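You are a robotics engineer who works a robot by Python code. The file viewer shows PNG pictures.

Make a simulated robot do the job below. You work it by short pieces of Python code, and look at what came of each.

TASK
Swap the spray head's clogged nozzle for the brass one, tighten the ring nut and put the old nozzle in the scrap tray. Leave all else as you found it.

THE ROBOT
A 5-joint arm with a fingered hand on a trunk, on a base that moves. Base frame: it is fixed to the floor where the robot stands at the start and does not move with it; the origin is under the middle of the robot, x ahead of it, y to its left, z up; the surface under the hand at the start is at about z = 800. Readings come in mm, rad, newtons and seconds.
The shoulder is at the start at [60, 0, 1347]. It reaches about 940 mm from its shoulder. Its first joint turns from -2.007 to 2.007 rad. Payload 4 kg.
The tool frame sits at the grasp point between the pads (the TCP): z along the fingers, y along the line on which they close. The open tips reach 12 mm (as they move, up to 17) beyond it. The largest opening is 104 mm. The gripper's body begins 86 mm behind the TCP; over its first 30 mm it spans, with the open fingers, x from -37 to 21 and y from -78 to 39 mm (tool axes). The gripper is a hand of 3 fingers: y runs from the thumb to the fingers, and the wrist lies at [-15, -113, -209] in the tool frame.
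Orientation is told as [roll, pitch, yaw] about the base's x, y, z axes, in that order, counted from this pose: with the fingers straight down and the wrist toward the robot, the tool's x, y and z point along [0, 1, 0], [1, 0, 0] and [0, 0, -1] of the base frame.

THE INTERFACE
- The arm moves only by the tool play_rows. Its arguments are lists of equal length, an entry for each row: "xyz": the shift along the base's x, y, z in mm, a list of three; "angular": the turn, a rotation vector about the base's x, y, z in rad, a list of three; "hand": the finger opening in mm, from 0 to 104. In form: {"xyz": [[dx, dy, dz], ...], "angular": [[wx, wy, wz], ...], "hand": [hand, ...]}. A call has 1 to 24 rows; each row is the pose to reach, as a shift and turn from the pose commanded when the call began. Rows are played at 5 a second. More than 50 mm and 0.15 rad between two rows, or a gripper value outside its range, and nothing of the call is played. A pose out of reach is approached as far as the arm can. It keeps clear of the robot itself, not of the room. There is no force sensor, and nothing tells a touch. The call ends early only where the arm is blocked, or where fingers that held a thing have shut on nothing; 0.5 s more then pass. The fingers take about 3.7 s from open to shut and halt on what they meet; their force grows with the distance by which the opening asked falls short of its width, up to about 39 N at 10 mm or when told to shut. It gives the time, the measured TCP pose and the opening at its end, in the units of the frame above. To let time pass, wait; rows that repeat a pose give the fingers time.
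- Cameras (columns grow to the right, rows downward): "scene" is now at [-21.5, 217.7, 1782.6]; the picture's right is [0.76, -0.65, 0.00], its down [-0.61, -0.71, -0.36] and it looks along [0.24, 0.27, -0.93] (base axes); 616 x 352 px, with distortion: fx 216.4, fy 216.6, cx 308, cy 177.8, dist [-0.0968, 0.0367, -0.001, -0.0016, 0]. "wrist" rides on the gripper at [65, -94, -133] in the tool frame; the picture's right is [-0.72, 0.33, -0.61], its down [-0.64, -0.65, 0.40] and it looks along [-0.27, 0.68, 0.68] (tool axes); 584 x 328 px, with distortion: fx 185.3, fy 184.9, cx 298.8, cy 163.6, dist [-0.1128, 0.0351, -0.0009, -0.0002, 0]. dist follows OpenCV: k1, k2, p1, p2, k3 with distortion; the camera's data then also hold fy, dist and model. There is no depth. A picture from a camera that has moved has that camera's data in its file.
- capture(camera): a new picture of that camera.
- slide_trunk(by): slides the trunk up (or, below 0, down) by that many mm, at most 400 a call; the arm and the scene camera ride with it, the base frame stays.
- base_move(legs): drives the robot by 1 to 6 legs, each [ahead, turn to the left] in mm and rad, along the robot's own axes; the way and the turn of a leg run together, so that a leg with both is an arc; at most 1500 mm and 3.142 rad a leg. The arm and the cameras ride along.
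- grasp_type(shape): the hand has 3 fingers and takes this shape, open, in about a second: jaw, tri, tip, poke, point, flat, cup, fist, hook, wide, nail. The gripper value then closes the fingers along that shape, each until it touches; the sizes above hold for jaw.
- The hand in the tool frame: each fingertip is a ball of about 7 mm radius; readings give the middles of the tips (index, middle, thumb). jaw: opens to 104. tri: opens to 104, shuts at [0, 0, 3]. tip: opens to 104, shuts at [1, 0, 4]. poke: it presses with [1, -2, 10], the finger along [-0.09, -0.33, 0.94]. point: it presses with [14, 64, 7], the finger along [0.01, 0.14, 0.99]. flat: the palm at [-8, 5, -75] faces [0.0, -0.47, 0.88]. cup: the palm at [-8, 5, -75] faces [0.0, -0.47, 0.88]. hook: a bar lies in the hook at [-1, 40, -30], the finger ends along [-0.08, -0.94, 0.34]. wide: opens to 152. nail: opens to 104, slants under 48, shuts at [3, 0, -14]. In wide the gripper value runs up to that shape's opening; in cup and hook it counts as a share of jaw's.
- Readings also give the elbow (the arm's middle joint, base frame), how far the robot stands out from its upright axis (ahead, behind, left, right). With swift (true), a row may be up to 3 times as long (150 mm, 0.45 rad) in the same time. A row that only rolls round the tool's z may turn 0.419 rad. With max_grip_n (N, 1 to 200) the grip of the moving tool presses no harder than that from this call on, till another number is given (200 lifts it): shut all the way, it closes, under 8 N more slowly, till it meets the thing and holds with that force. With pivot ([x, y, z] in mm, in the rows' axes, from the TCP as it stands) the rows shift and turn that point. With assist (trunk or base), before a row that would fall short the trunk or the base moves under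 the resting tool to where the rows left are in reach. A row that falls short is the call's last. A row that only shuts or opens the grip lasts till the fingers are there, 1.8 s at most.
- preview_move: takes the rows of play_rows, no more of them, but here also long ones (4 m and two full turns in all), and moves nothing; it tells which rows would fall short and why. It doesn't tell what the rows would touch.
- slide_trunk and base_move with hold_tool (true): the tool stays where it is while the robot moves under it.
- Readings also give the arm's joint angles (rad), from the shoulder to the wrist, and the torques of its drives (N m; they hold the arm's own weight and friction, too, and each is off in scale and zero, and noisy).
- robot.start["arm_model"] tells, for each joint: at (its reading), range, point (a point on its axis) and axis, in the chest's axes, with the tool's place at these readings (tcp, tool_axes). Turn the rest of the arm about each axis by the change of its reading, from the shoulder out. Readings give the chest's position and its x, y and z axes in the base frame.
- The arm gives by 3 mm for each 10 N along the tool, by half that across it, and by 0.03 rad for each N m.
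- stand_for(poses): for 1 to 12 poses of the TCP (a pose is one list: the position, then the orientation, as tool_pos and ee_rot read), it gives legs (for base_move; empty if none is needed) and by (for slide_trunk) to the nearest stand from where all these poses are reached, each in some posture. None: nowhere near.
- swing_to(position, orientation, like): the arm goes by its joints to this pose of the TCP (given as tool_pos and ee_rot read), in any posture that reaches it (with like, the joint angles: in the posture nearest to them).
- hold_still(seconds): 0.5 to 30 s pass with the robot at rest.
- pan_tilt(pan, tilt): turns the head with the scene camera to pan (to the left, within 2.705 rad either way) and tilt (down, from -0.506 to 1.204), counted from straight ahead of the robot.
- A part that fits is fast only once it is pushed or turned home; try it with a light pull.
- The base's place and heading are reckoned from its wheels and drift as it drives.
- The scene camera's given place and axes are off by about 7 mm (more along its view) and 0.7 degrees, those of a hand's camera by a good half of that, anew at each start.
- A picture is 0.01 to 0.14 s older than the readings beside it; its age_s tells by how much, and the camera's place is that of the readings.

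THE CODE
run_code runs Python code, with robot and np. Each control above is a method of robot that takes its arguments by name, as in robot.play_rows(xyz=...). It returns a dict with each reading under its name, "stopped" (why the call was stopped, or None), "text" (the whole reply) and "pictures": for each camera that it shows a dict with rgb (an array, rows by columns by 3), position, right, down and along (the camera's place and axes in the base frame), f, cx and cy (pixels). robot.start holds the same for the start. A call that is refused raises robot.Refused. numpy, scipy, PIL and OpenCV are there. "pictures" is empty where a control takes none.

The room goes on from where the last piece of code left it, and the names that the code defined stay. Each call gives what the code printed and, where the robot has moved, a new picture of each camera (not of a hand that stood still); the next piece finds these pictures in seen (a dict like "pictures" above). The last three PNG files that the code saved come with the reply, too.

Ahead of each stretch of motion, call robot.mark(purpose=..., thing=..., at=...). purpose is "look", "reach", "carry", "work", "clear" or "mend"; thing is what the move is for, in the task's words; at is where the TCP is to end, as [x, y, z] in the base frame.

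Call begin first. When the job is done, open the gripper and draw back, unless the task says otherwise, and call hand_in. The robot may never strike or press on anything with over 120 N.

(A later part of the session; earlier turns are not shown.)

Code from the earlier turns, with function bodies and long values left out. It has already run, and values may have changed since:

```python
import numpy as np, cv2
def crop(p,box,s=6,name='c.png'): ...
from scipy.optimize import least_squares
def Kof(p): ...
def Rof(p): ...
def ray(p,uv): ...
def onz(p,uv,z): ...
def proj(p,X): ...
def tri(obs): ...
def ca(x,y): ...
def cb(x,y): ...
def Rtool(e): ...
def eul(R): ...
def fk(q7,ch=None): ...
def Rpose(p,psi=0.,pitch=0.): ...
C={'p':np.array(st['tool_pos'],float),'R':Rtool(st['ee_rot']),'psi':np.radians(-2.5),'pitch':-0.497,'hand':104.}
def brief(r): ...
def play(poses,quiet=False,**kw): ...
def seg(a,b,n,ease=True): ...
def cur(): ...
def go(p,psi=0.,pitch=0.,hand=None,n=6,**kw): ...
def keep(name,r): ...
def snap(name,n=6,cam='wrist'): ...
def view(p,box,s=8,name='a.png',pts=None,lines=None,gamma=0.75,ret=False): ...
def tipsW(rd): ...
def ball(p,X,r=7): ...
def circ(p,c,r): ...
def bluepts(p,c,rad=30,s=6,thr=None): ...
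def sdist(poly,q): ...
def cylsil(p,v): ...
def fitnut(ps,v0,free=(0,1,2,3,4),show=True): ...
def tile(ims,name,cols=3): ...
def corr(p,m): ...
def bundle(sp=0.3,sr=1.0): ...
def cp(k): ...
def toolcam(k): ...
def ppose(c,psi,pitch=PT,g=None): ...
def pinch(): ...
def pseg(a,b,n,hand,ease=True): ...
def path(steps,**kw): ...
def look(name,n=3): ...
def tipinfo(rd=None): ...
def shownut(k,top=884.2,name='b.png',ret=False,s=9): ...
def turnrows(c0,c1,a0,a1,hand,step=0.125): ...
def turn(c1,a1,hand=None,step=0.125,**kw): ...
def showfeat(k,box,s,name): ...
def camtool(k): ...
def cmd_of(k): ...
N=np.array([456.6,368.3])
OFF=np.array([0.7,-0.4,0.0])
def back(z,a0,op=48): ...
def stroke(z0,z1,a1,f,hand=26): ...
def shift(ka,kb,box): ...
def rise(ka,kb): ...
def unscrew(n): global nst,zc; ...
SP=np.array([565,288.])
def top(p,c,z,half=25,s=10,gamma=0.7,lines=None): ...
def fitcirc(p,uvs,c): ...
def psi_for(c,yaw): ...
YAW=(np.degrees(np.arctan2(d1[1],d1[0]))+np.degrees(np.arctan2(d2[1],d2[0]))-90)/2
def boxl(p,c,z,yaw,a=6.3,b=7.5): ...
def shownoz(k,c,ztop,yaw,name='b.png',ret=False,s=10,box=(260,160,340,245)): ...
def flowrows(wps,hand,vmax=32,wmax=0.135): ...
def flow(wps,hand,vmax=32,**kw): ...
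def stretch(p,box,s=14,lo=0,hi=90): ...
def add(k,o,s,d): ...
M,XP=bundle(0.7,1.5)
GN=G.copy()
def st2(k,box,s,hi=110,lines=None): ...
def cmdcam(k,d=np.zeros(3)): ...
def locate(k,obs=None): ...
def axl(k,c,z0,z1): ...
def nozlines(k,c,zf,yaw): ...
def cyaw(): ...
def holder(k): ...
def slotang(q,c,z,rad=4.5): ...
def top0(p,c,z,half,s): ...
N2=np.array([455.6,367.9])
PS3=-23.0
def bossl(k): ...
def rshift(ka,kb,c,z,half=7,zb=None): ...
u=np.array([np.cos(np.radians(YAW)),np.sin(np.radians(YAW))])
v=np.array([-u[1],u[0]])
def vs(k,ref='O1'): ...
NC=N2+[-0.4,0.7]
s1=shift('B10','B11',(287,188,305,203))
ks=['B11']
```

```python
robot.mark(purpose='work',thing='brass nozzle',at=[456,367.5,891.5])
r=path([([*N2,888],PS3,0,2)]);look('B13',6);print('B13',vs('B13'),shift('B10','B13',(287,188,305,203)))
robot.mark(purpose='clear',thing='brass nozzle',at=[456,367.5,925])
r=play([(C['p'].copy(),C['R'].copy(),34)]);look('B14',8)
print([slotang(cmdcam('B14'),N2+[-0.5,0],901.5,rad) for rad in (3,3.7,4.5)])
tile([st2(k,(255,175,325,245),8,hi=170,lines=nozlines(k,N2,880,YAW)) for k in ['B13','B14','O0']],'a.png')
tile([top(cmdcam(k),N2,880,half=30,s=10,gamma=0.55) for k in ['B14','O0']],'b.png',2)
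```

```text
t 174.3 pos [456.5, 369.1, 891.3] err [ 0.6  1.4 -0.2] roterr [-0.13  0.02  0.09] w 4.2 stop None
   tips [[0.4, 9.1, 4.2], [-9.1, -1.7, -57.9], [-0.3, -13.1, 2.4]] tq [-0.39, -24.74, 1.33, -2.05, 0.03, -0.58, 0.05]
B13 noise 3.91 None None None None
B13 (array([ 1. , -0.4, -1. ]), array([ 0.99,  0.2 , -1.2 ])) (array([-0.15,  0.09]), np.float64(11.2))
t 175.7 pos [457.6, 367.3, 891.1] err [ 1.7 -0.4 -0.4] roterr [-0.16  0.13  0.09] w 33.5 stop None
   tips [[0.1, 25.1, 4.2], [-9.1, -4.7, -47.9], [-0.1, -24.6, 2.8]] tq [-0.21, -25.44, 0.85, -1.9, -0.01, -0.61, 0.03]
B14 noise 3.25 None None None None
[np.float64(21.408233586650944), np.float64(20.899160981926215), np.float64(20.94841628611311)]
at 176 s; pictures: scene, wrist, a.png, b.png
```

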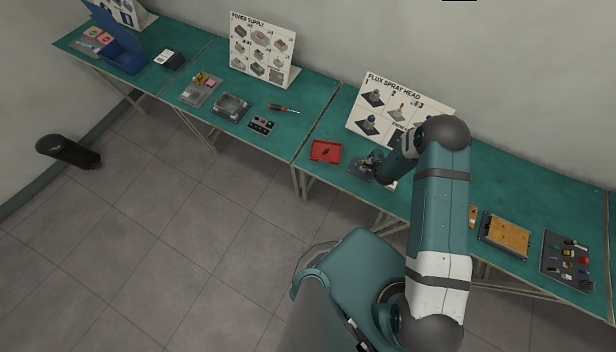

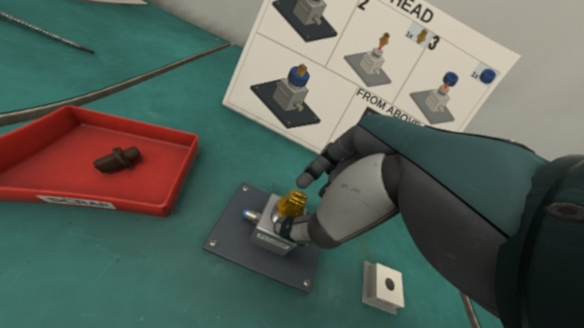

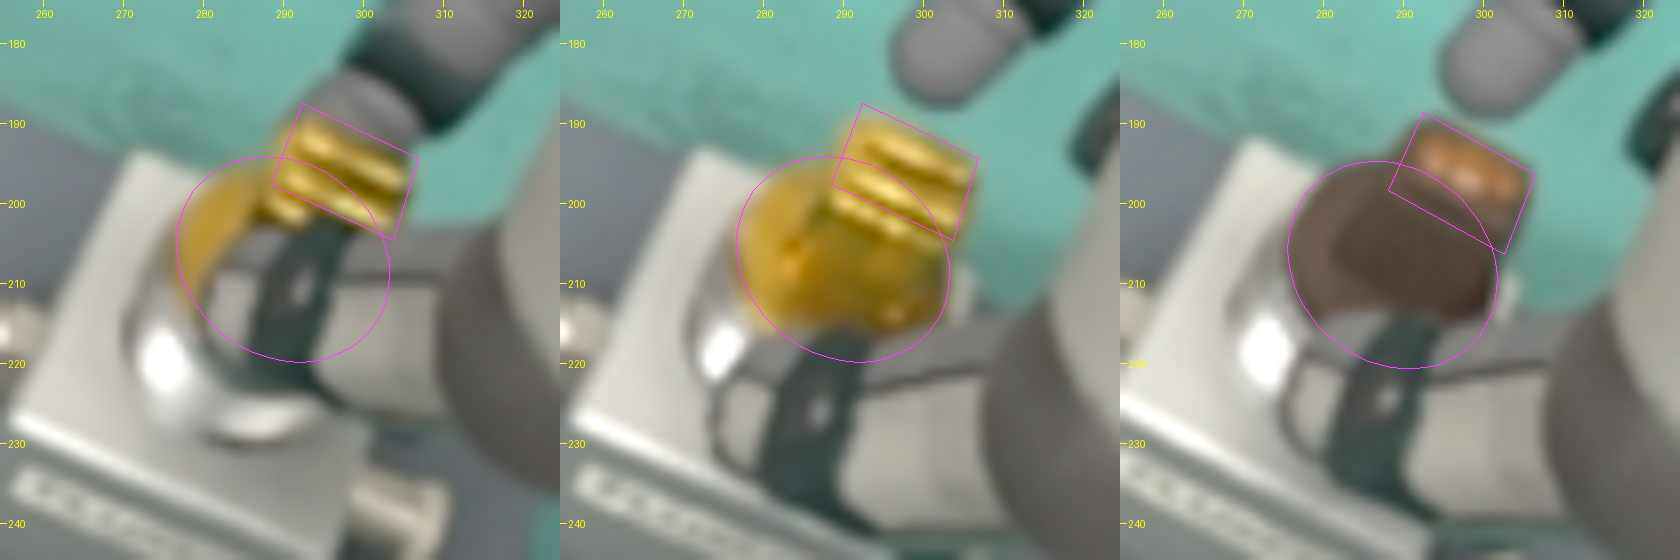

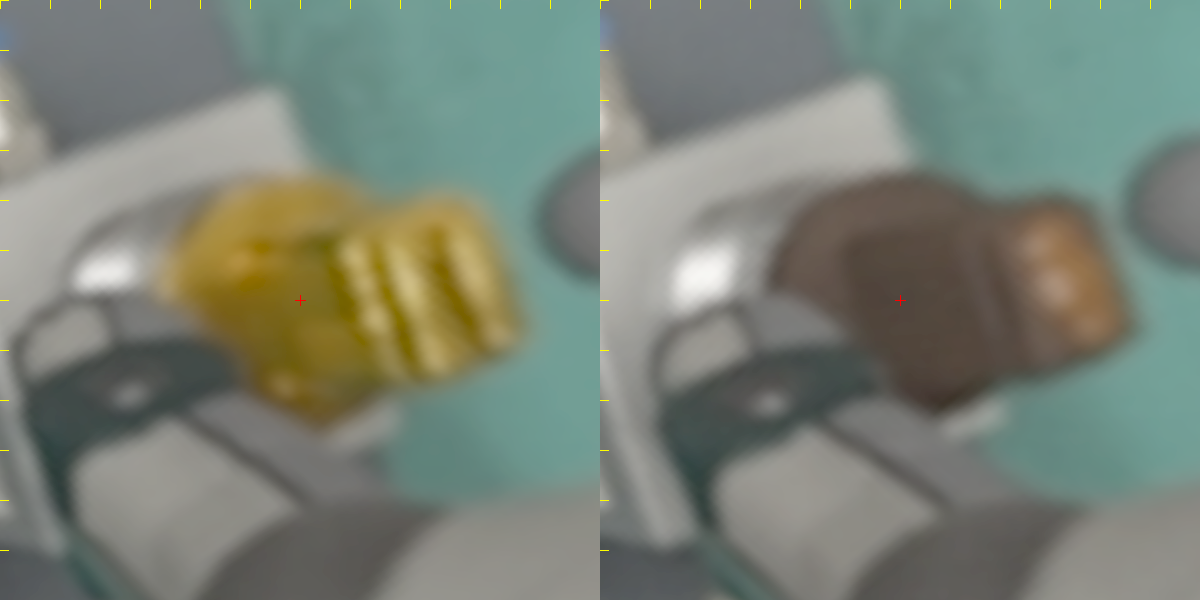

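```python
r=path([([*N2,918],PS3,34,3)])
G=GN.copy()
robot.mark(purpose='reach',thing='ring nut',at=[565,288,815])
r=flow([([515,322,922],-10),([558,283,876],0)],52);look('G0',4)
r=flow([([*SP,845],0),([*SP,811.8],0)],52,vmax=25);look('G1',4)
tile([view(cp(k),(50,85,170,205),6,ret=True) for k in ['F7','G0']],'a.png')
tile([view(cp(k),(0,0,170,150),5,ret=True) for k in ['F6','G1']],'b.png')
tile([view(cp(k),(250,160,340,250),7,ret=True) for k in ['F6','G1']],'c.png')
print(shift('F6','G1',(266,180,300,214)),shift('F6','G1',(130,160,230,210)))
```

```text
t 176.7 pos [456.3, 367.2, 920.5] err [ 0.4 -0.5 -1. ] roterr [-0.13  0.02  0.09] w 33.3 stop None
   tips [[0.0, 23.7, 4.0], [-8.8, -4.0, -47.2], [-0.1, -24.6, 2.8]] tq [-0.17, -25.18, 1.1, -2.44, 0.07, -0.54, 0.06]
7 rows
t 178.6 pos [558.7, 283.4, 879.0] err [ 1.1 -0.1 -0.5] roterr [ 0.23  0.18 -0.25] w 48.8 stop None
   tips [[-0.1, 32.8, 3.9], [-8.8, -4.0, -47.2], [-0.3, -34.0, 3.0]] tq [0.24, -26.26, 1.07, -3.28, 0.09, -0.54, 0.11]
G0 noise 1.27 None None None None
5 rows
t 180.0 pos [563.9, 288.4, 814.2] err [-0.7 -0.1 -1.1] roterr [-0.06  0.1   0.04] w 48.8 stop None
   tips [[-0.1, 32.8, 3.9], [-8.8, -4.0, -47.2], [-0.3, -34.0, 3.0]] tq [-0.21, -27.63, 1.2, -2.87, 0.05, -0.62, 0.06]
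G1 noise 1.56 None None None None
(array([0.91, 0.57]), np.float64(1.4)) (array([1.89, 0.72]), np.float64(2.6))
at 180 s; pictures: scene, wrist, a.png, b.png, c.png
```

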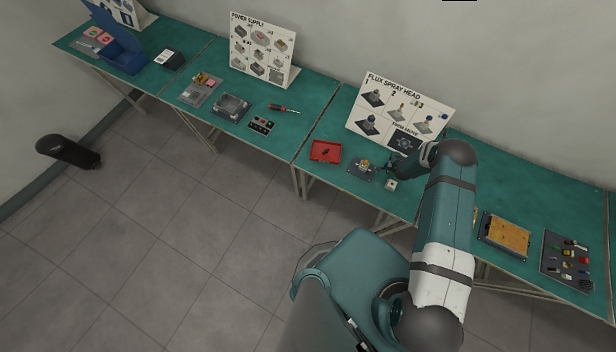

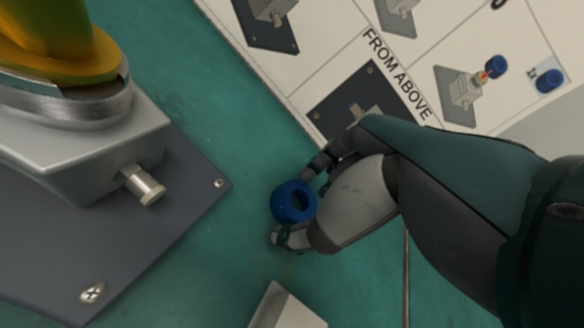

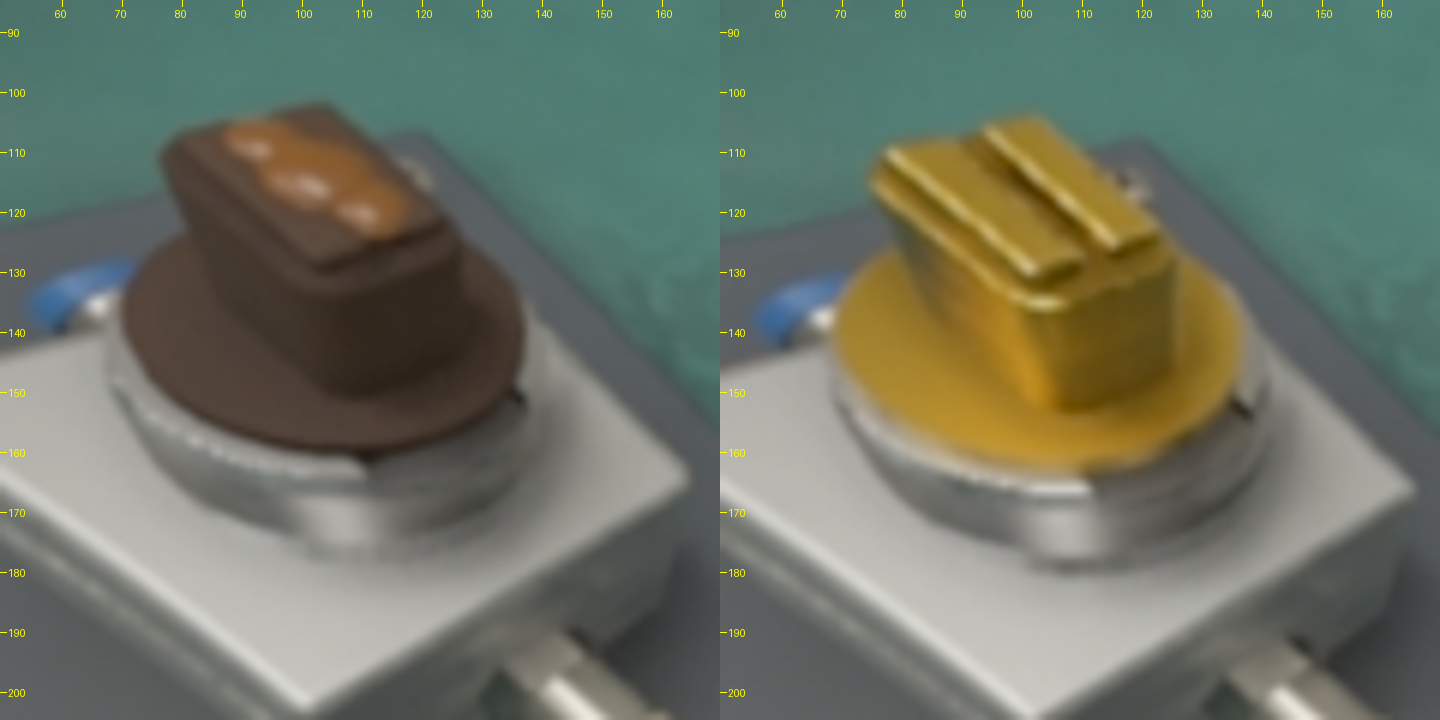

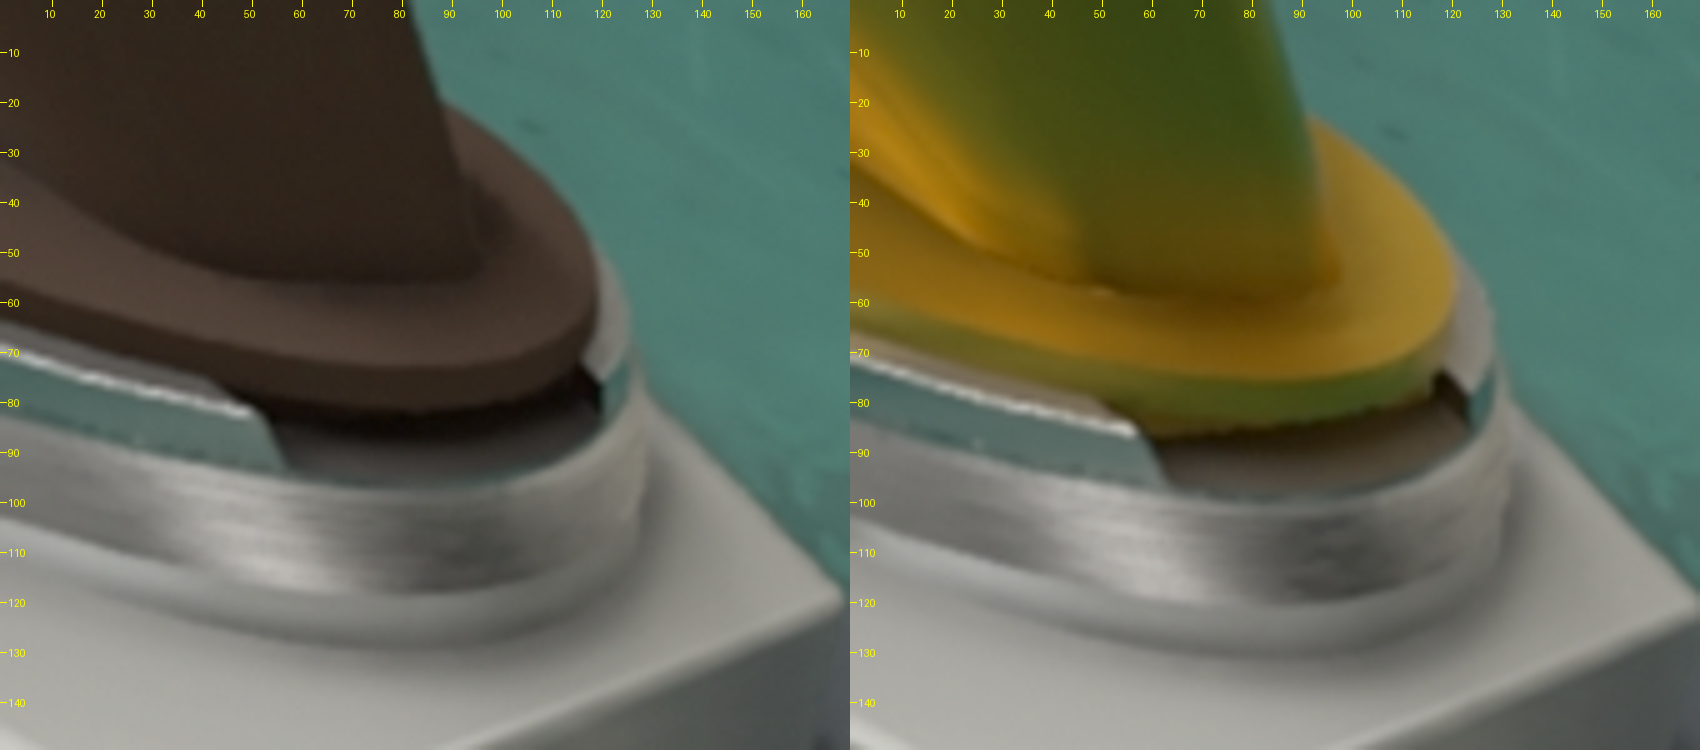

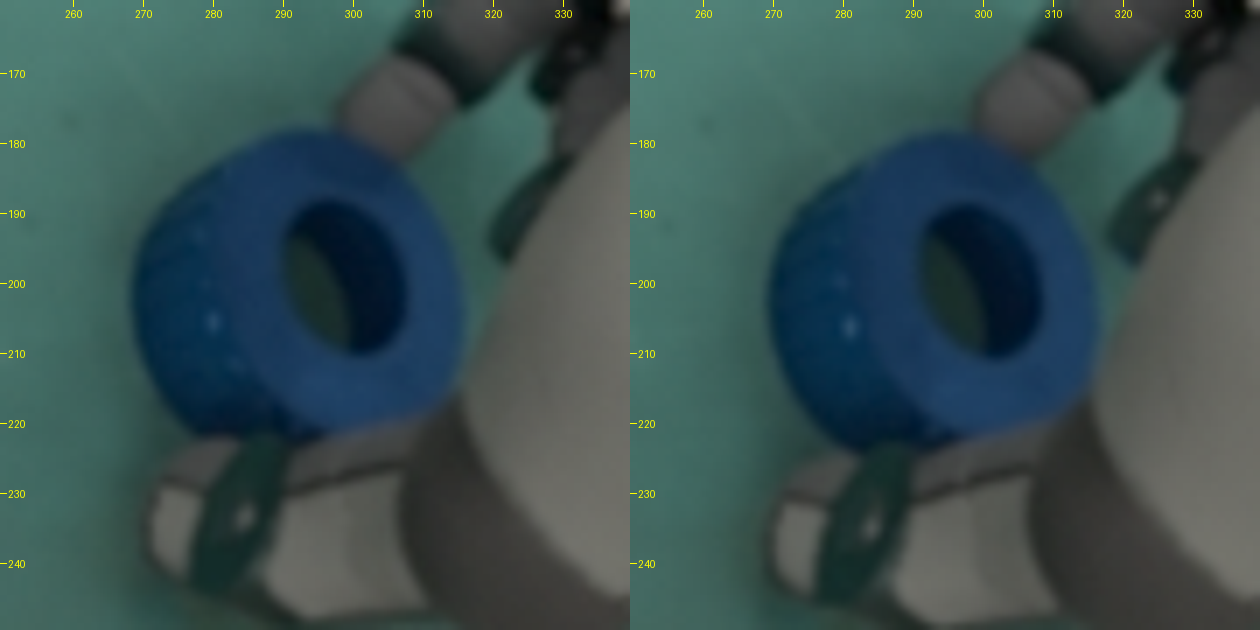

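```python
SP2=SP+[0.5,-1.0];q=ppose([*SP2,811.8],0)
r=play([(*q,52),(*q,26)],max_grip_n=7);tipinfo();look('G2',4);print(shift('F5','G2',(266,180,312,214)))
robot.mark(purpose='carry',thing='ring nut',at=[456.6,368.3,884.5])
if 30<r['width']<39:
    r=flow([([*SP2,870],0),([515,325,922],0),([*N,926],0),([*N,916],0)],26,vmax=28);tipinfo();look('G3',6)
    print('in hand',shift('F3','G3',(278,186,312,214)),'scene',vs('G3','F1'),'F2',vs('F2','F1'))
    tile([st2(k,(255,165,330,245),8,hi=170) for k in ['F1','G3']],'a.png')
```

```text
t 181.3 pos [564.6, 287.0, 814.2] err [-0.5 -0.5 -1.1] roterr [-0.05  0.1   0.15] w 34.8 stop None
   tips [[0.2, 25.1, 4.0], [-8.3, -4.2, -50.4], [0.2, -23.4, 3.5]] tq [-0.21, -27.58, 1.17, -3.44, -0.01, -0.61, 0.03]
   index [586.7 299.1 810.8] thumb [544.  276.1 810.2] mid [565.3 287.6 810.5] sep 48.5
G2 noise 1.43 None None None None
(array([ 1.13, -1.52]), np.float64(2.4))
10 rows
t 183.8 pos [456.5, 368.1, 919.0] err [ 0.4 -0.8 -0.5] roterr [ 0.19 -0.13  0.07] w 35.2 stop None
   tips [[0.2, 25.1, 4.0], [-9.2, -3.4, -58.1], [0.1, -25.2, 2.9]] tq [-0.16, -26.1, 0.88, -2.95, 0.05, -0.64, 0.15]
   index [475.3 384.9 915.7] thumb [437.6 351.6 915.4] mid [456.4 368.2 915.6] sep 50.3
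G3 noise 2.78 None None None None
in hand (array([ 2.67, -1.9 ]), np.float64(11.3)) scene (array([ 0.96,  0.6 , -0.2 ]), array([ 0.99, -0.  , -0.4 ])) F2 (array([ 1. , -0. , -0.4]), array([ 0.99, -0.  , -0.6 ]))
at 184 s; pictures: scene, wrist, a.png
```

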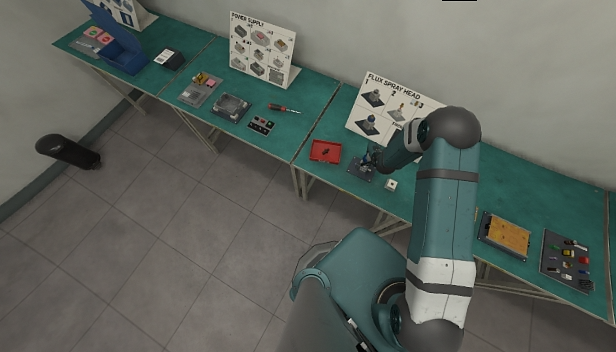

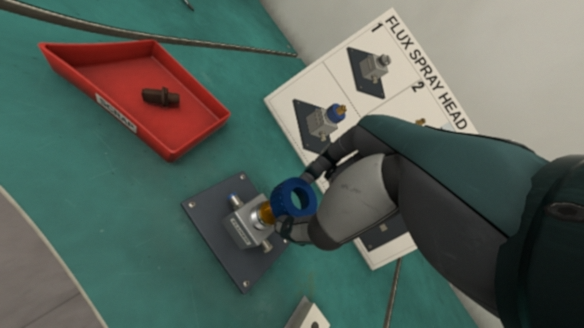

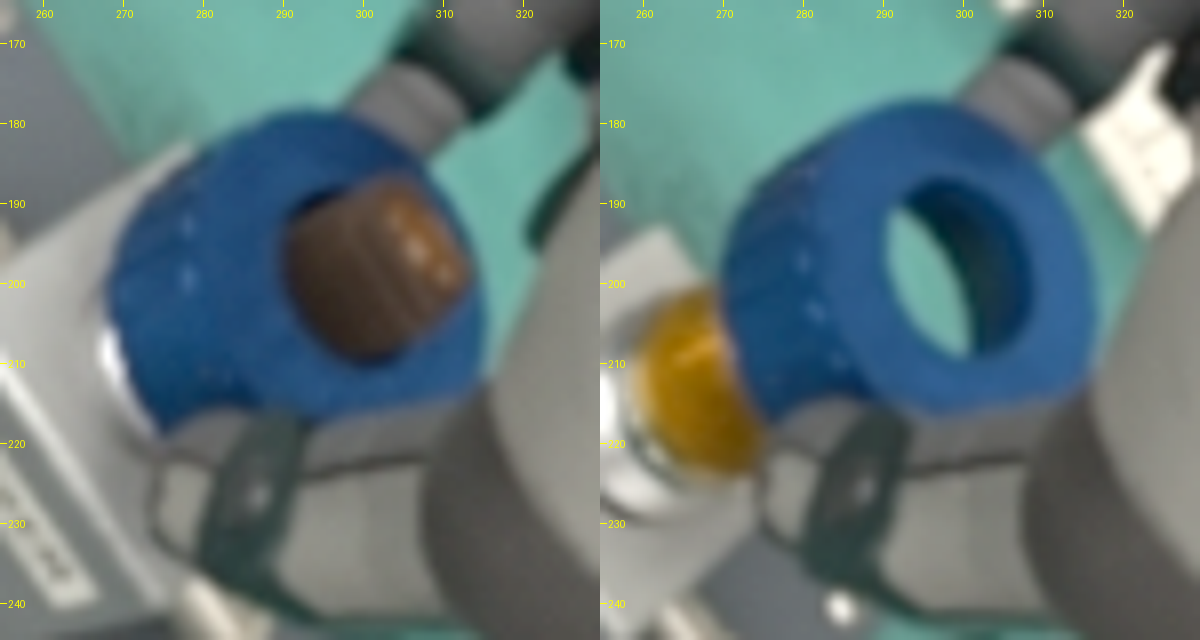

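```python
def pin(k): c=cmd_of(k);return c['p']+OFF+c['R']@GN
for k in ['F1','F2','F3','F5','G2','G3']:
    c=pin(k);q=cmdcam(k);pts=bluepts(q,c)
    pts=pts[(pts[:,1]<211)]
    f=lambda x:sdist(cylsil(q,[c[0]+x[0],c[1]+x[1],c[2]+9,18.5,x[2]]),pts)
    s=least_squares(f,[0.01,0.01,19.5],loss='soft_l1',f_scale=0.3);R=cmd_of(k)['R']
    print(k,s.x.round(2),'tool xy',(R.T@[*s.x[:2],0]).round(2),np.std(s.fun).round(2))
```

```text
F1 [-0.76  0.22 19.34] tool xy [ 0.67 -0.43 -0.01] 0.27
F2 [-0.3   0.5  19.17] tool xy [0.58 0.1  0.  ] 0.29
F3 [-0.32 -0.04 19.72] tool xy [ 0.11 -0.3  -0.01] 0.27
F5 [ 0.31  0.04 19.49] tool xy [-0.12  0.29  0.01] 0.33
G2 [ 2.04  0.69 19.67] tool xy [-0.35  2.13  0.05] 0.28
G3 [ 1.9   0.88 19.42] tool xy [-0.6   2.01  0.05] 0.33
at 184 s; pictures: none, as the robot has not moved
```

```python
G=np.array([-0.8,1.5,3.5]);print(pinch())
r=path([([*N,910],0,26,2),([*N,892],0,26,5)]);tipinfo();look('G4',4);s1=shift('G3','G4',(284,174,300,186)),shift('G3','G4',(309,190,319,208));print(s1,vs('G4','F1'))
tile([st2(k,(255,165,330,245),7,hi=170) for k in ['F2','G3','G4']],'a.png')
```

```text
[458.555 368.953 916.047]
t 185.4 pos [454.9, 366.4, 896.2] err [ 0.7 -1.9  0.7] roterr [ 0.19 -0.13 -0.01] w 35.2 stop None
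   tips [[0.2, 25.1, 4.0], [-9.2, -3.4, -58.1], [0.1, -25.2, 2.9]] tq [-0.62, -25.79, 1.47, -2.57, 0.05, -0.59, 0.06]
   index [473.7 383.2 892.9] thumb [436.  349.9 892.6] mid [454.8 366.5 892.8] sep 50.3
G4 noise 3.92 None None None None
((array([-0.3 ,  0.05]), np.float64(1.6)), (array([0.12, 0.53]), np.float64(5.5))) (array([ 0.99, -0.  , -0.  ]), array([ 0.99, -0.2 , -0.4 ]))
at 185 s; pictures: scene, wrist, a.png
```

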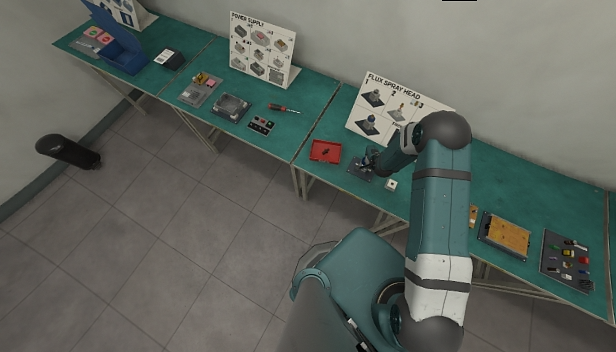

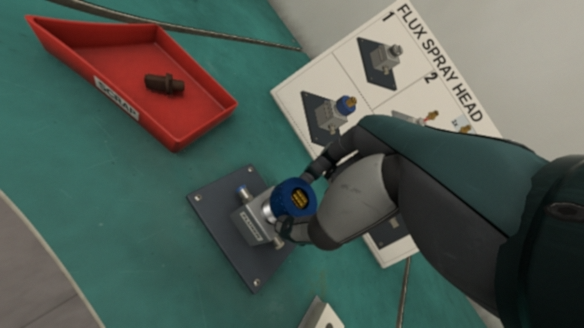

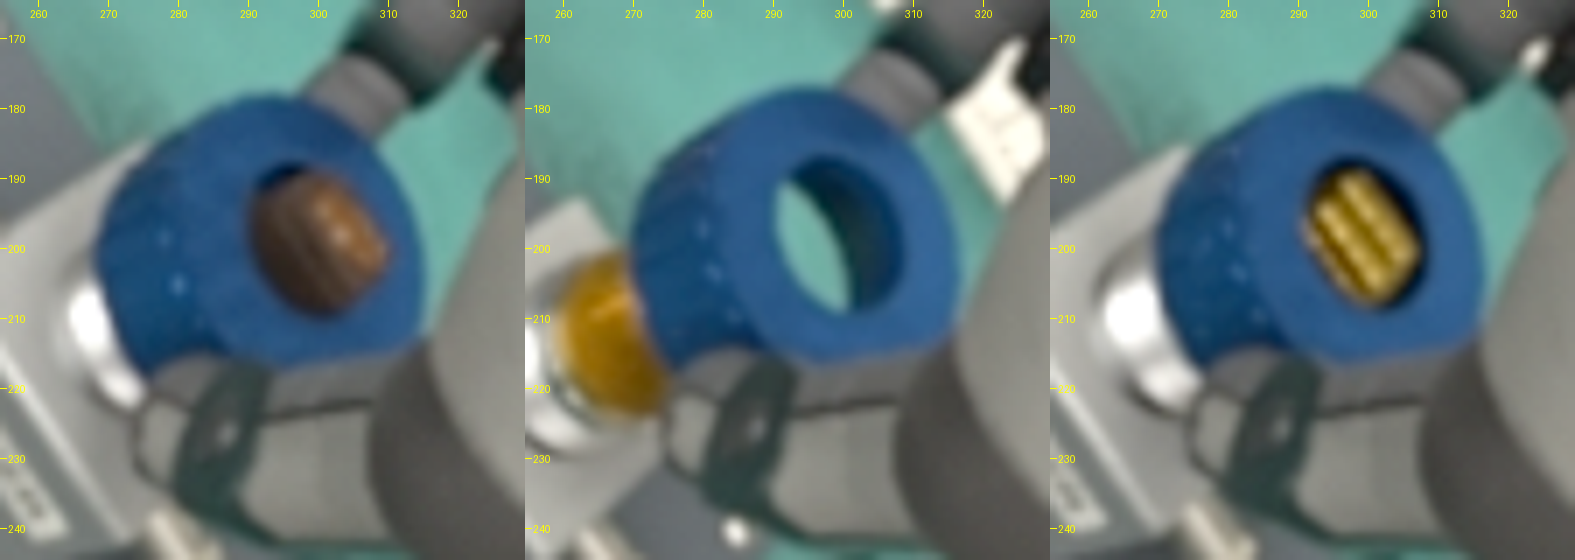

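```python
r=path([([*N,879.8],0,26,5)]);tipinfo();look('G5',4);print(shift('G3','G5',(284,174,300,186)),shift('G3','G5',(309,190,319,208)),vs('G5','F1'))
print('vs F1: body',shift('F1','G5',(235,195,262,240)),'nut',shift('F1','G5',(284,174,300,186)),shift('F1','G5',(264,186,274,214)))
tile([st2(k,(255,165,330,245),9,hi=170) for k in ['F1','G5']],'a.png')
```

```text
t 186.7 pos [455.8, 368.7, 883.6] err [1.6 0.4 0.3] roterr [ 0.19 -0.13 -0.01] w 35.0 stop None
   tips [[1.0, 24.1, 4.2], [-9.0, -2.1, -59.1], [-1.5, -25.2, 3.2]] tq [-0.5, -24.6, 0.93, -2.21, 0.06, -0.48, 0.16]
   index [473.3 385.5 880.1] thumb [438.  351.  879.7] mid [455.6 368.2 879.9] sep 49.4
G5 noise 8.32 None None None None
(array([-1.17,  0.74]), np.float64(3.9)) (array([  5.05, -10.67]), np.float64(17.4)) (array([ 1. , -0.8, -0.6]), array([ 0.99, -0.6 , -0.8 ]))
vs F1: body (array([ 1.69, -0.89]), np.float64(2.5)) nut (array([ 0.55, -0.68]), np.float64(2.7)) (array([ 1.52, -0.78]), np.float64(7.5))
at 187 s; pictures: scene, wrist, a.png
```

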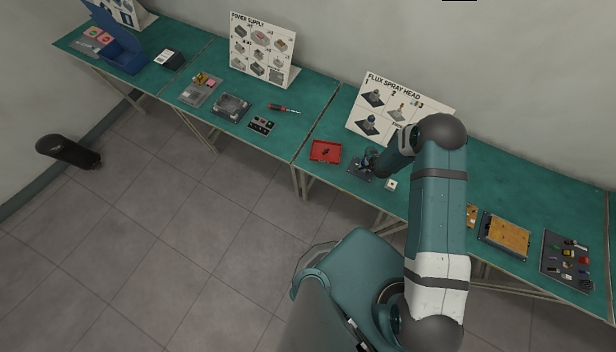

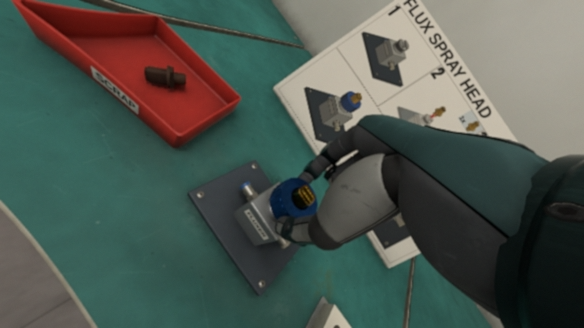

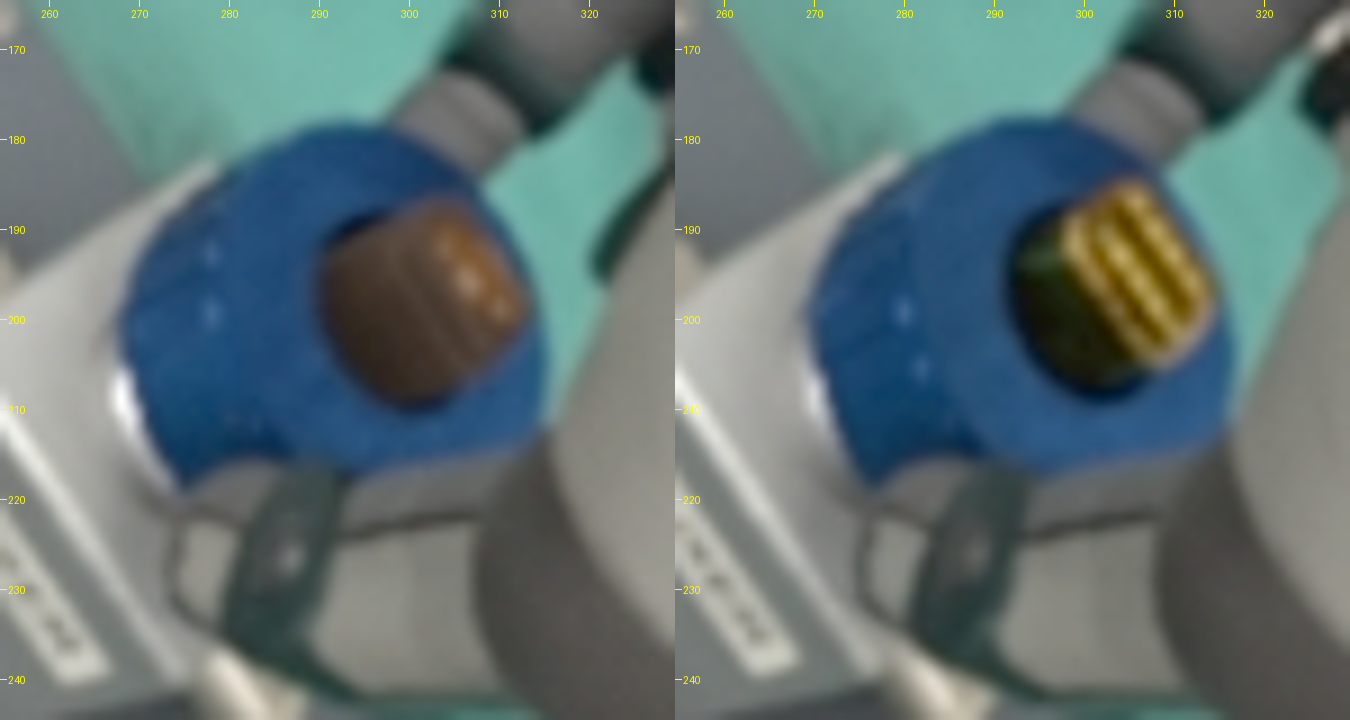

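```python
robot.mark(purpose='work',thing='ring nut',at=[456.6,368.3,880])
G=np.array([-0.2,0.6,3.5])
r=turn([*N,879.5],-38,step=0.11);tipinfo();look('T0e',3)
G=GN.copy()
r=back(881,38);brief(r);look('T0',4)
def height(k,ref='W10'):
    b=shift(ref,k,(238,172,262,215));n=shift(ref,k,(268,182,282,212));t=shift(ref,k,(286,176,299,190));h=shift(ref,k,(292,190,301,213))
    print(k,'body',b[0],'rel: bottom',(n[0]-b[0]).round(2),'rim',(t[0]-b[0]).round(2),'hole',(h[0]-b[0]).round(2),n[1],t[1],h[1]);return (h[0]-b[0])[0]
for k in ['U12','U13','U14','U15','T0']:height(k)
tile([st2(k,(250,165,330,245),7,hi=170) for k in ['T0e','U14','T0']],'a.png')
```

```text
t 188.9 pos [455.6, 366.0, 882.0] err [ 0.3 -0.7 -0.4] roterr [-0.04  0.17 -0.01] w 34.9 stop None
   tips [[-1.5, 23.8, 4.1], [-9.0, -2.1, -59.1], [-1.5, -25.2, 3.2]] tq [0.52, -24.9, 1.27, -2.18, 0.0, -0.8, 0.19]
   index [479.5 367.6 878.4] thumb [430.5 366.4 878. ] mid [455.  367.  878.2] sep 49.0
T0e noise 1.76 None None None None
t 193.0 pos [456.1, 369.1, 885.2] err [ 2.3 -0.2  1.4] roterr [ 0.12 -0.44  0.11] w 48.5 stop None
   tips [[-0.6, 30.9, 4.7], [-8.8, -4.0, -47.4], [-0.4, -32.3, 3.2]] tq [0.04, -24.22, 0.87, -1.64, 0.05, -0.61, 0.17]
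T0 noise 1.55 None None None None
U12 body [-2.26 -0.13] rel: bottom [2.74 0.23] rim [1.84 0.09] hole [ 2.81 -0.05] 4.1 4.4 2.7
U13 body [-2.66  0.02] rel: bottom [ 3.44 -0.23] rim [2.09 0.22] hole [ 3.18 -0.33] 5.2 5.8 2.7
U14 body [-3.18 -0.55] rel: bottom [3.2  0.26] rim [2.55 0.25] hole [3.29 0.42] 4.7 5.3 3.3
U15 body [-4.23 -0.03] rel: bottom [5.27 0.41] rim [2.52 1.2 ] hole [ 4.49 -0.6 ] 5.9 4.6 3.6
T0 body [-3.12 -0.32] rel: bottom [3.85 0.11] rim [2.58 0.65] hole [ 3.7  -0.41] 4.3 8.0 5.8
at 193 s; pictures: scene, wrist, a.png
```

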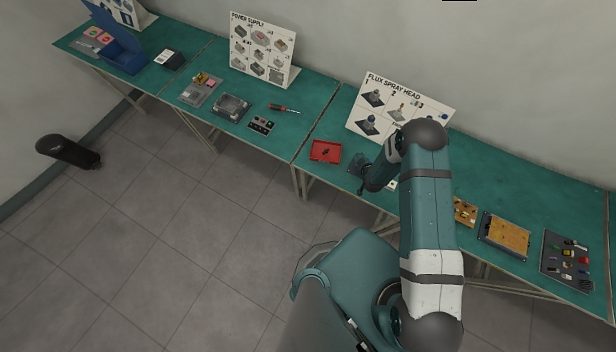

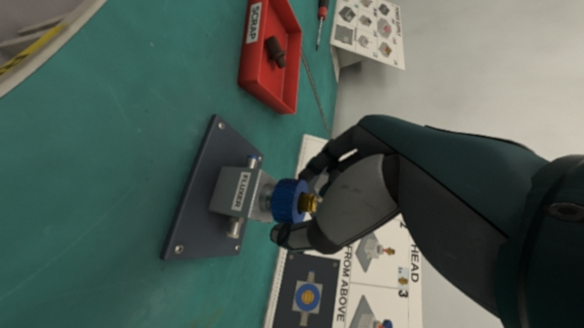

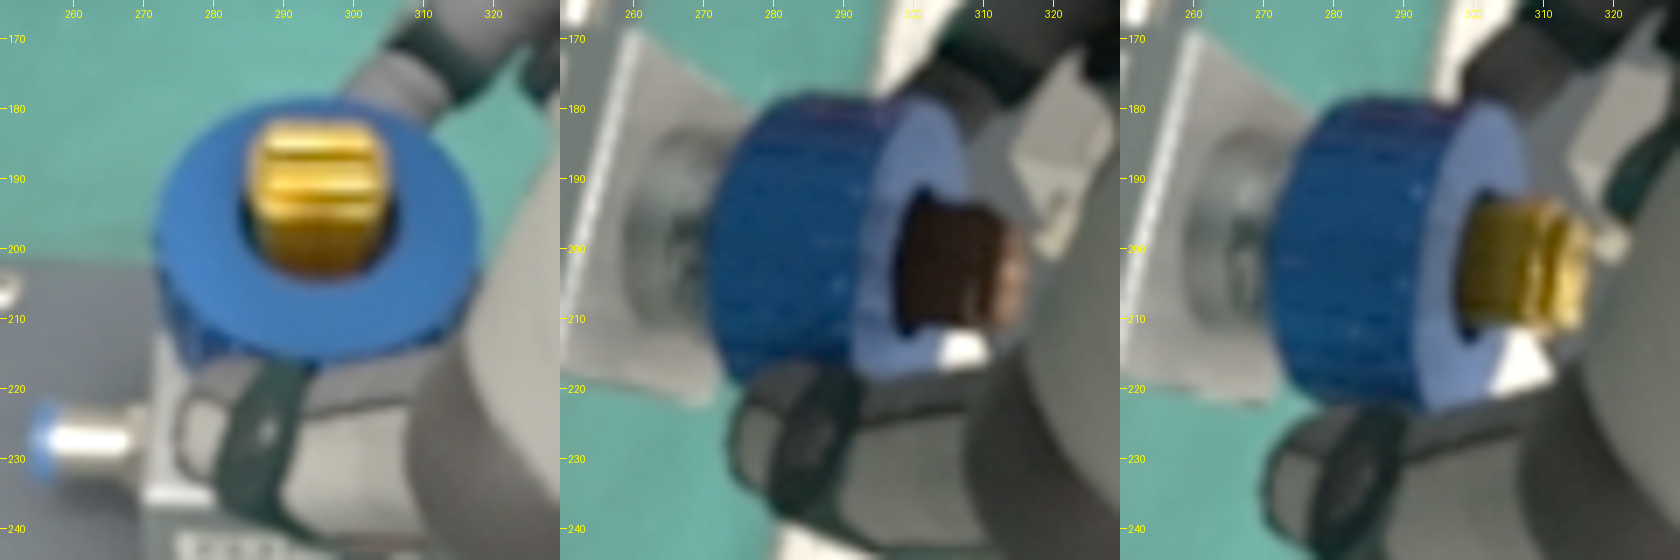

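```python
nt=0;zt=881.0;H={}
def screw(n,f=8,press=1.2):
    global nt,zt
    for i in range(n):
        nt+=1
        r=stroke(zt,zt-press,-38,f);look(f'T{nt}e',2)
        tw=r['fingertips'][0][0]-r['fingertips'][2][0];print('   twist',round(tw,1))
        if r['stopped'] or r['width']<30 or tw<-3.0:print('LOAD');return 'load'
        zt-=0.33
        r=back(zt,38);look(f'T{nt}',3);H[nt]=height(f'T{nt}','T0')
        if r['stopped']:return 'stop'
    tile([st2(k,(250,165,330,245),6,hi=170) for k in [f'T{nt}e','T0',f'T{nt}']],'a.png')
screw(2)
```

```text
t 197.5 pos [457.3, 366.4, 883.3] err [ 1.  -0.2  0.7] roterr [-0.15 -0.06  0.06] w 37.7 stop None
   tips [[0.7, 23.9, 2.5], [-9.3, -3.4, -53.4], [-0.6, -27.2, 3.6]] tq [0.07, -24.81, 1.34, -2.23, 0.08, -0.85, 0.08]
   index [481.2 368.8 882.3] thumb [430.2 367.7 879.4] mid [455.7 368.3 880.9] sep 51.1
T1e noise 4.87 None None None None
   twist 1.3
T1 noise 2.49 None None None None
T1 body [1.08 0.66] rel: bottom [ 0.13 -0.11] rim [-1.06  0.09] hole [-0.28  0.14] 6.0 5.0 2.1
t 206.0 pos [456.7, 366.8, 883.2] err [0.4 0.2 0.9] roterr [0.02 0.06 0.24] w 35.4 stop None
   tips [[0.0, 23.3, 3.6], [-8.4, -2.8, -58.3], [0.2, -24.6, 2.8]] tq [-1.15, -25.37, 1.14, -2.54, 0.02, -0.91, 0.15]
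   index [480.  369.4 880.9] thumb [432.1 368.2 880.5] mid [456.1 368.8 880.7] sep 47.9
T2e noise 5.14 None None None None
   twist -0.2
T2 noise 1.14 None None None None
T2 body [ 1.27 -0.04] rel: bottom [-0.72 -0.12] rim [-1.12  0.  ] hole [-0.76 -0.1 ] 5.7 6.0 3.4
at 210 s; pictures: scene, wrist, a.png
```

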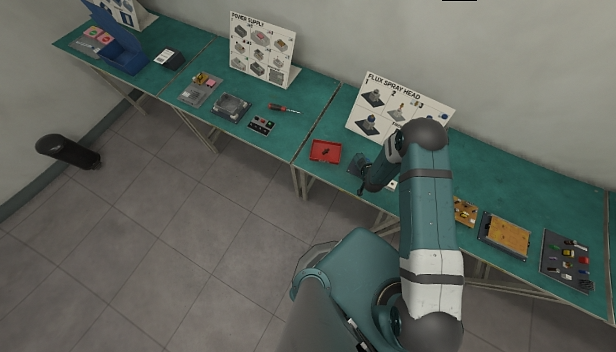

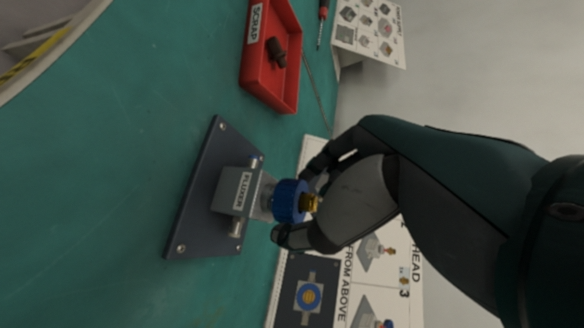

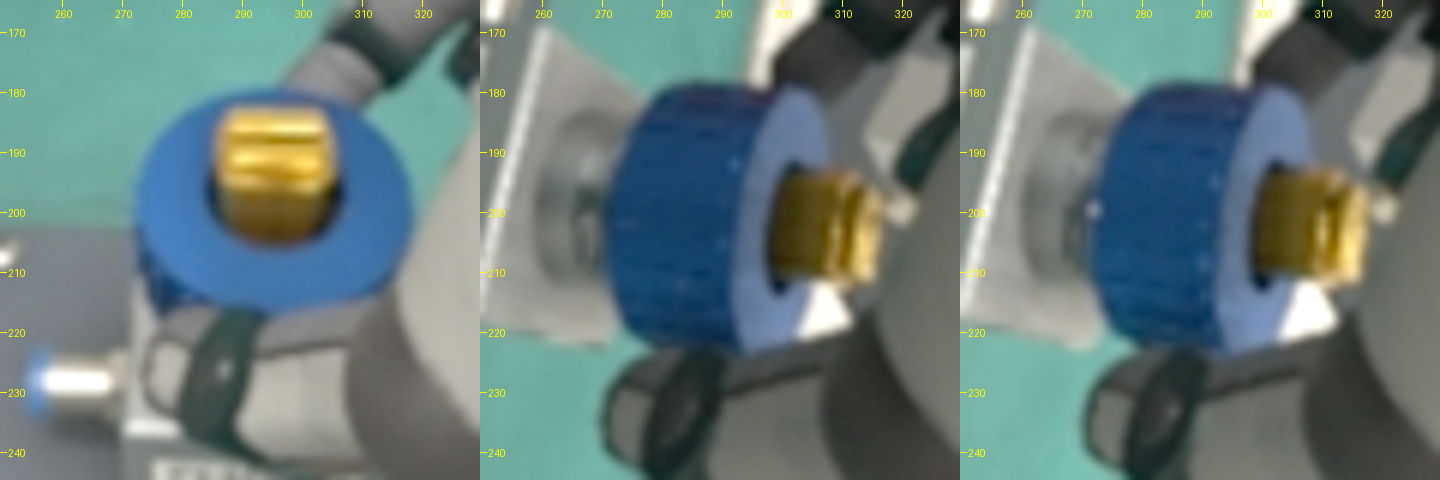

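```python
print(screw(5,12,0.6))
```

```text
t 214.4 pos [456.4, 366.9, 881.8] err [ 0.1  0.3 -0.7] roterr [-0.1   0.11 -0.05] w 34.2 stop None
   tips [[-0.3, 23.0, 2.9], [-7.9, -3.7, -57.5], [-0.1, -24.3, 3.0]] tq [-1.39, -24.07, 1.27, -1.46, 0.06, -0.84, 0.24]
   index [479.4 368.7 879.8] thumb [432.1 368.3 878.8] mid [455.8 368.5 879.3] sep 47.3
T3e noise 5.91 None None None None
   twist -0.2
T3 noise 6.11 None None None None
T3 body [ 1.12 -0.03] rel: bottom [-1.59 -0.31] rim [-1.   -0.36] hole [-1.12 -0.54] 4.8 6.7 2.2
t 222.6 pos [456.5, 366.5, 883.1] err [ 0.2 -0.1  0.9] roterr [-0.09  0.06  0.01] w 33.8 stop None
   tips [[-0.5, 22.4, 3.9], [-8.0, -3.2, -58.3], [0.4, -24.5, 3.9]] tq [0.27, -27.68, 1.11, -2.91, 0.12, -1.09, 0.22]
   index [478.9 368.8 880.2] thumb [432.  368.8 879.6] mid [455.5 368.8 879.9] sep 46.9
T4e noise 1.12 None None None None
   twist -0.9
T4 noise 1.78 None None None None
T4 body [1.98 1.33] rel: bottom [-0.99 -0.79] rim [-1.28 -0.22] hole [-1.34 -0.62] 3.8 3.7 3.5
t 231.1 pos [456.3, 365.9, 882.5] err [ 0.  -0.7  0.6] roterr [-0.15  0.06  0.06] w 33.3 stop None
   tips [[0.3, 22.9, 4.6], [-9.4, -2.7, -58.4], [-1.1, -25.2, 3.2]] tq [0.12, -25.93, 1.28, -2.08, 0.0, -0.8, 0.17]
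   index [479.2 369.3 879.6] thumb [431.2 366.6 878.7] mid [455.2 367.9 879.1] sep 48.1
T5e noise 5.62 None None None None
   twist 1.4
T5 noise 2.54 None None None None
T5 body [2.45 0.73] rel: bottom [-1.37 -0.36] rim [-1.97 -0.05] hole [-1.62 -0.1 ] 3.4 4.9 2.1
t 239.4 pos [455.9, 366.5, 882.8] err [-0.4 -0.1  1.3] roterr [0.02 0.   0.07] w 34.2 stop None
   tips [[0.6, 22.6, 4.0], [-9.2, -4.0, -58.5], [-0.1, -25.9, 2.4]] tq [0.82, -24.9, 1.38, -1.96, 0.06, -0.82, 0.1]
   index [478.5 369.7 880.5] thumb [430.  367.5 880.2] mid [454.3 368.6 880.4] sep 48.5
T6e noise 4.68 None None None None
   twist 0.7
T6 noise 1.84 None None None None
T6 body [1.5  0.94] rel: bottom [-1.63 -0.51] rim [-1.09 -0.21] hole [-1.84 -0.27] 3.6 5.5 3.3
t 247.9 pos [457.1, 366.2, 882.4] err [ 0.8 -0.4  1.2] roterr [ 0.02  0.11 -0.1 ] w 34.3 stop None
   tips [[-1.5, 22.5, 4.3], [-8.8, -2.8, -60.2], [0.0, -26.1, 3.4]] tq [0.27, -25.6, 1.04, -1.67, 0.06, -0.75, 0.15]
   index [479.7 367.9 878.6] thumb [431.  367.9 879.1] mid [455.4 367.9 878.8] sep 48.6
T7e noise 3.78 None None None None
   twist -1.5
T7 noise 2.16 None None None None
T7 body [ 1.22 -0.1 ] rel: bottom [-2.87 -0.35] rim [-1.18 -0.3 ] hole [-2.51 -0.05] 5.0 7.4 3.1
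None
at 252 s; pictures: scene, wrist, a.png
```

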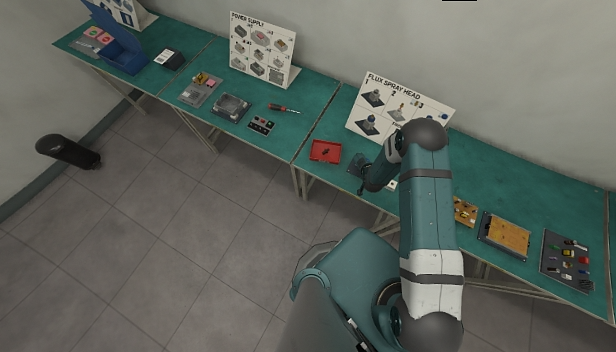

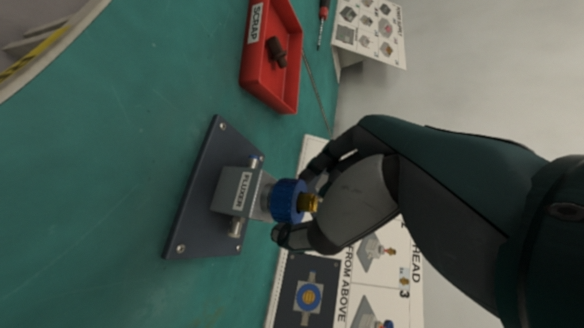

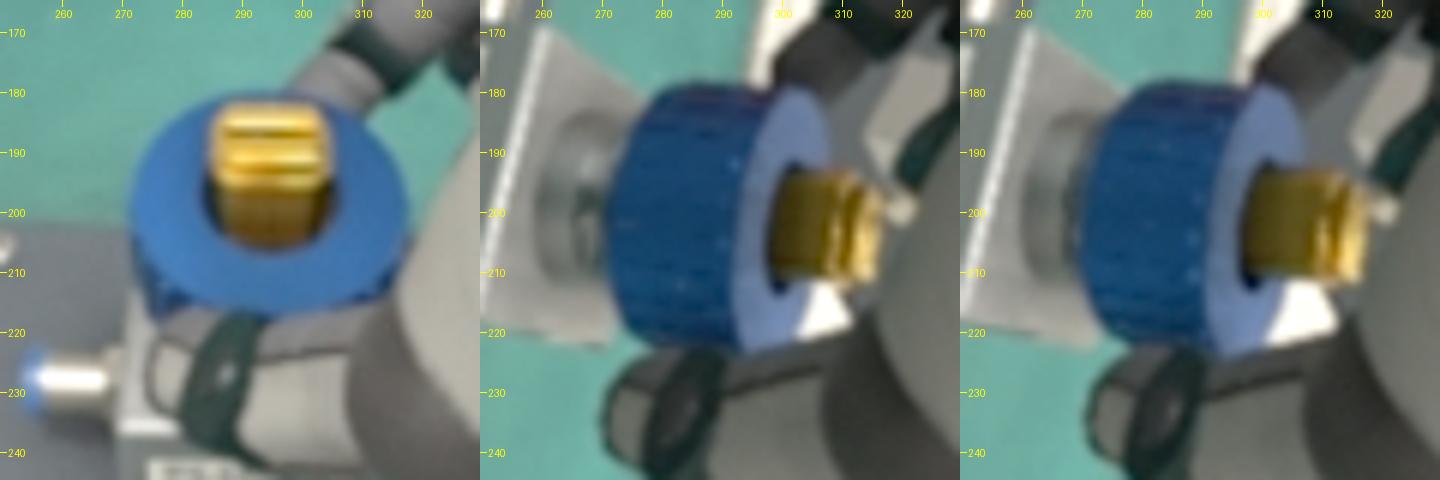

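```python
print(screw(5,12,0.6))
```

```text
t 256.2 pos [457.0, 367.3, 881.5] err [0.7 0.7 0.6] roterr [-0.09 -0.    0.07] w 33.2 stop None
   tips [[0.4, 22.9, 4.5], [-9.2, -2.1, -58.7], [0.4, -26.4, 3.2]] tq [0.14, -26.32, 1.01, -2.77, 0.01, -0.95, 0.13]
   index [479.9 370.7 878.7] thumb [430.6 369.2 878.5] mid [455.3 369.9 878.6] sep 49.3
T8e noise 2.44 None None None None
   twist 0.0
T8 noise 4.83 None None None None
T8 body [3.79 0.27] rel: bottom [-2.28 -0.7 ] rim [-3.56 -0.49] hole [-2.54 -0.41] 3.7 10.0 3.6
t 264.5 pos [456.3, 365.5, 881.4] err [ 0.  -1.1  0.8] roterr [-0.21  0.28 -0.11] w 32.8 stop None
   tips [[0.1, 23.7, 3.7], [-8.8, -1.5, -58.9], [0.2, -24.6, 2.8]] tq [0.13, -27.05, 1.46, -3.11, 0.03, -1.14, 0.19]
   index [480.  368.1 879. ] thumb [431.7 367.  878.8] mid [455.9 367.6 878.9] sep 48.3
T9e noise 1.18 None None None None
   twist -0.1
T9 noise 3.24 None None None None
T9 body [4.3  0.38] rel: bottom [-2.46 -0.98] rim [-3.81 -0.54] hole [-2.82 -0.63] 3.9 10.0 3.3
t 272.8 pos [455.9, 366.4, 881.1] err [-0.4 -0.2  0.9] roterr [-0.04  0.29 -0.1 ] w 35.0 stop None
   tips [[0.5, 22.4, 3.1], [-8.8, -3.4, -59.2], [1.0, -25.0, 2.2]] tq [-0.19, -27.17, 1.2, -2.6, 0.01, -1.12, 0.2]
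   index [478.3 368.9 879.4] thumb [430.9 368.2 879.4] mid [454.6 368.6 879.4] sep 47.4
T10e noise 2.6 None None None None
   twist -0.5
T10 noise 6.7 None None None None
T10 body [4.37 1.45] rel: bottom [-2.95 -0.31] rim [-4.01 -0.43] hole [-3.08 -0.63] 5.5 10.3 3.7
t 281.3 pos [457.0, 366.1, 879.3] err [ 0.7 -0.5 -0.6] roterr [ 0.08  0.06 -0.1 ] w 34.6 stop None
   tips [[0.8, 23.8, 3.6], [-9.4, -1.5, -59.5], [1.6, -25.7, 3.1]] tq [-0.1, -28.58, 0.99, -3.06, 0.05, -1.13, 0.14]
   index [480.8 369.2 877.5] thumb [431.3 368.9 877.2] mid [456.1 369.1 877.3] sep 49.5
T11e noise 2.3 None None None None
   twist -0.8
T11 noise 1.92 None None None None
T11 body [ 3.81 -0.05] rel: bottom [-3.18 -0.65] rim [-4.55 -0.44] hole [-3.26 -0.24] 5.4 12.4 3.1
t 289.6 pos [457.1, 365.1, 878.2] err [ 0.8 -1.5 -1.4] roterr [ 0.08  0.17 -0.1 ] w 32.4 stop None
   tips [[0.0, 23.2, 4.7], [-8.4, -3.7, -58.0], [-0.6, -25.8, 3.3]] tq [-0.94, -27.35, 1.25, -2.93, 0.07, -0.99, 0.14]
   index [480.3 368.2 875. ] thumb [431.4 366.3 874.6] mid [455.8 367.3 874.8] sep 49.0
T12e noise 1.09 None None None None
   twist 0.6
T12 noise 3.28 None None None None
T12 body [3.68 0.07] rel: bottom [-3.68 -0.53] rim [-3.64 -0.45] hole [-3.89 -0.37] 4.6 9.9 2.7
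None
at 294 s; pictures: scene, wrist, a.png
```

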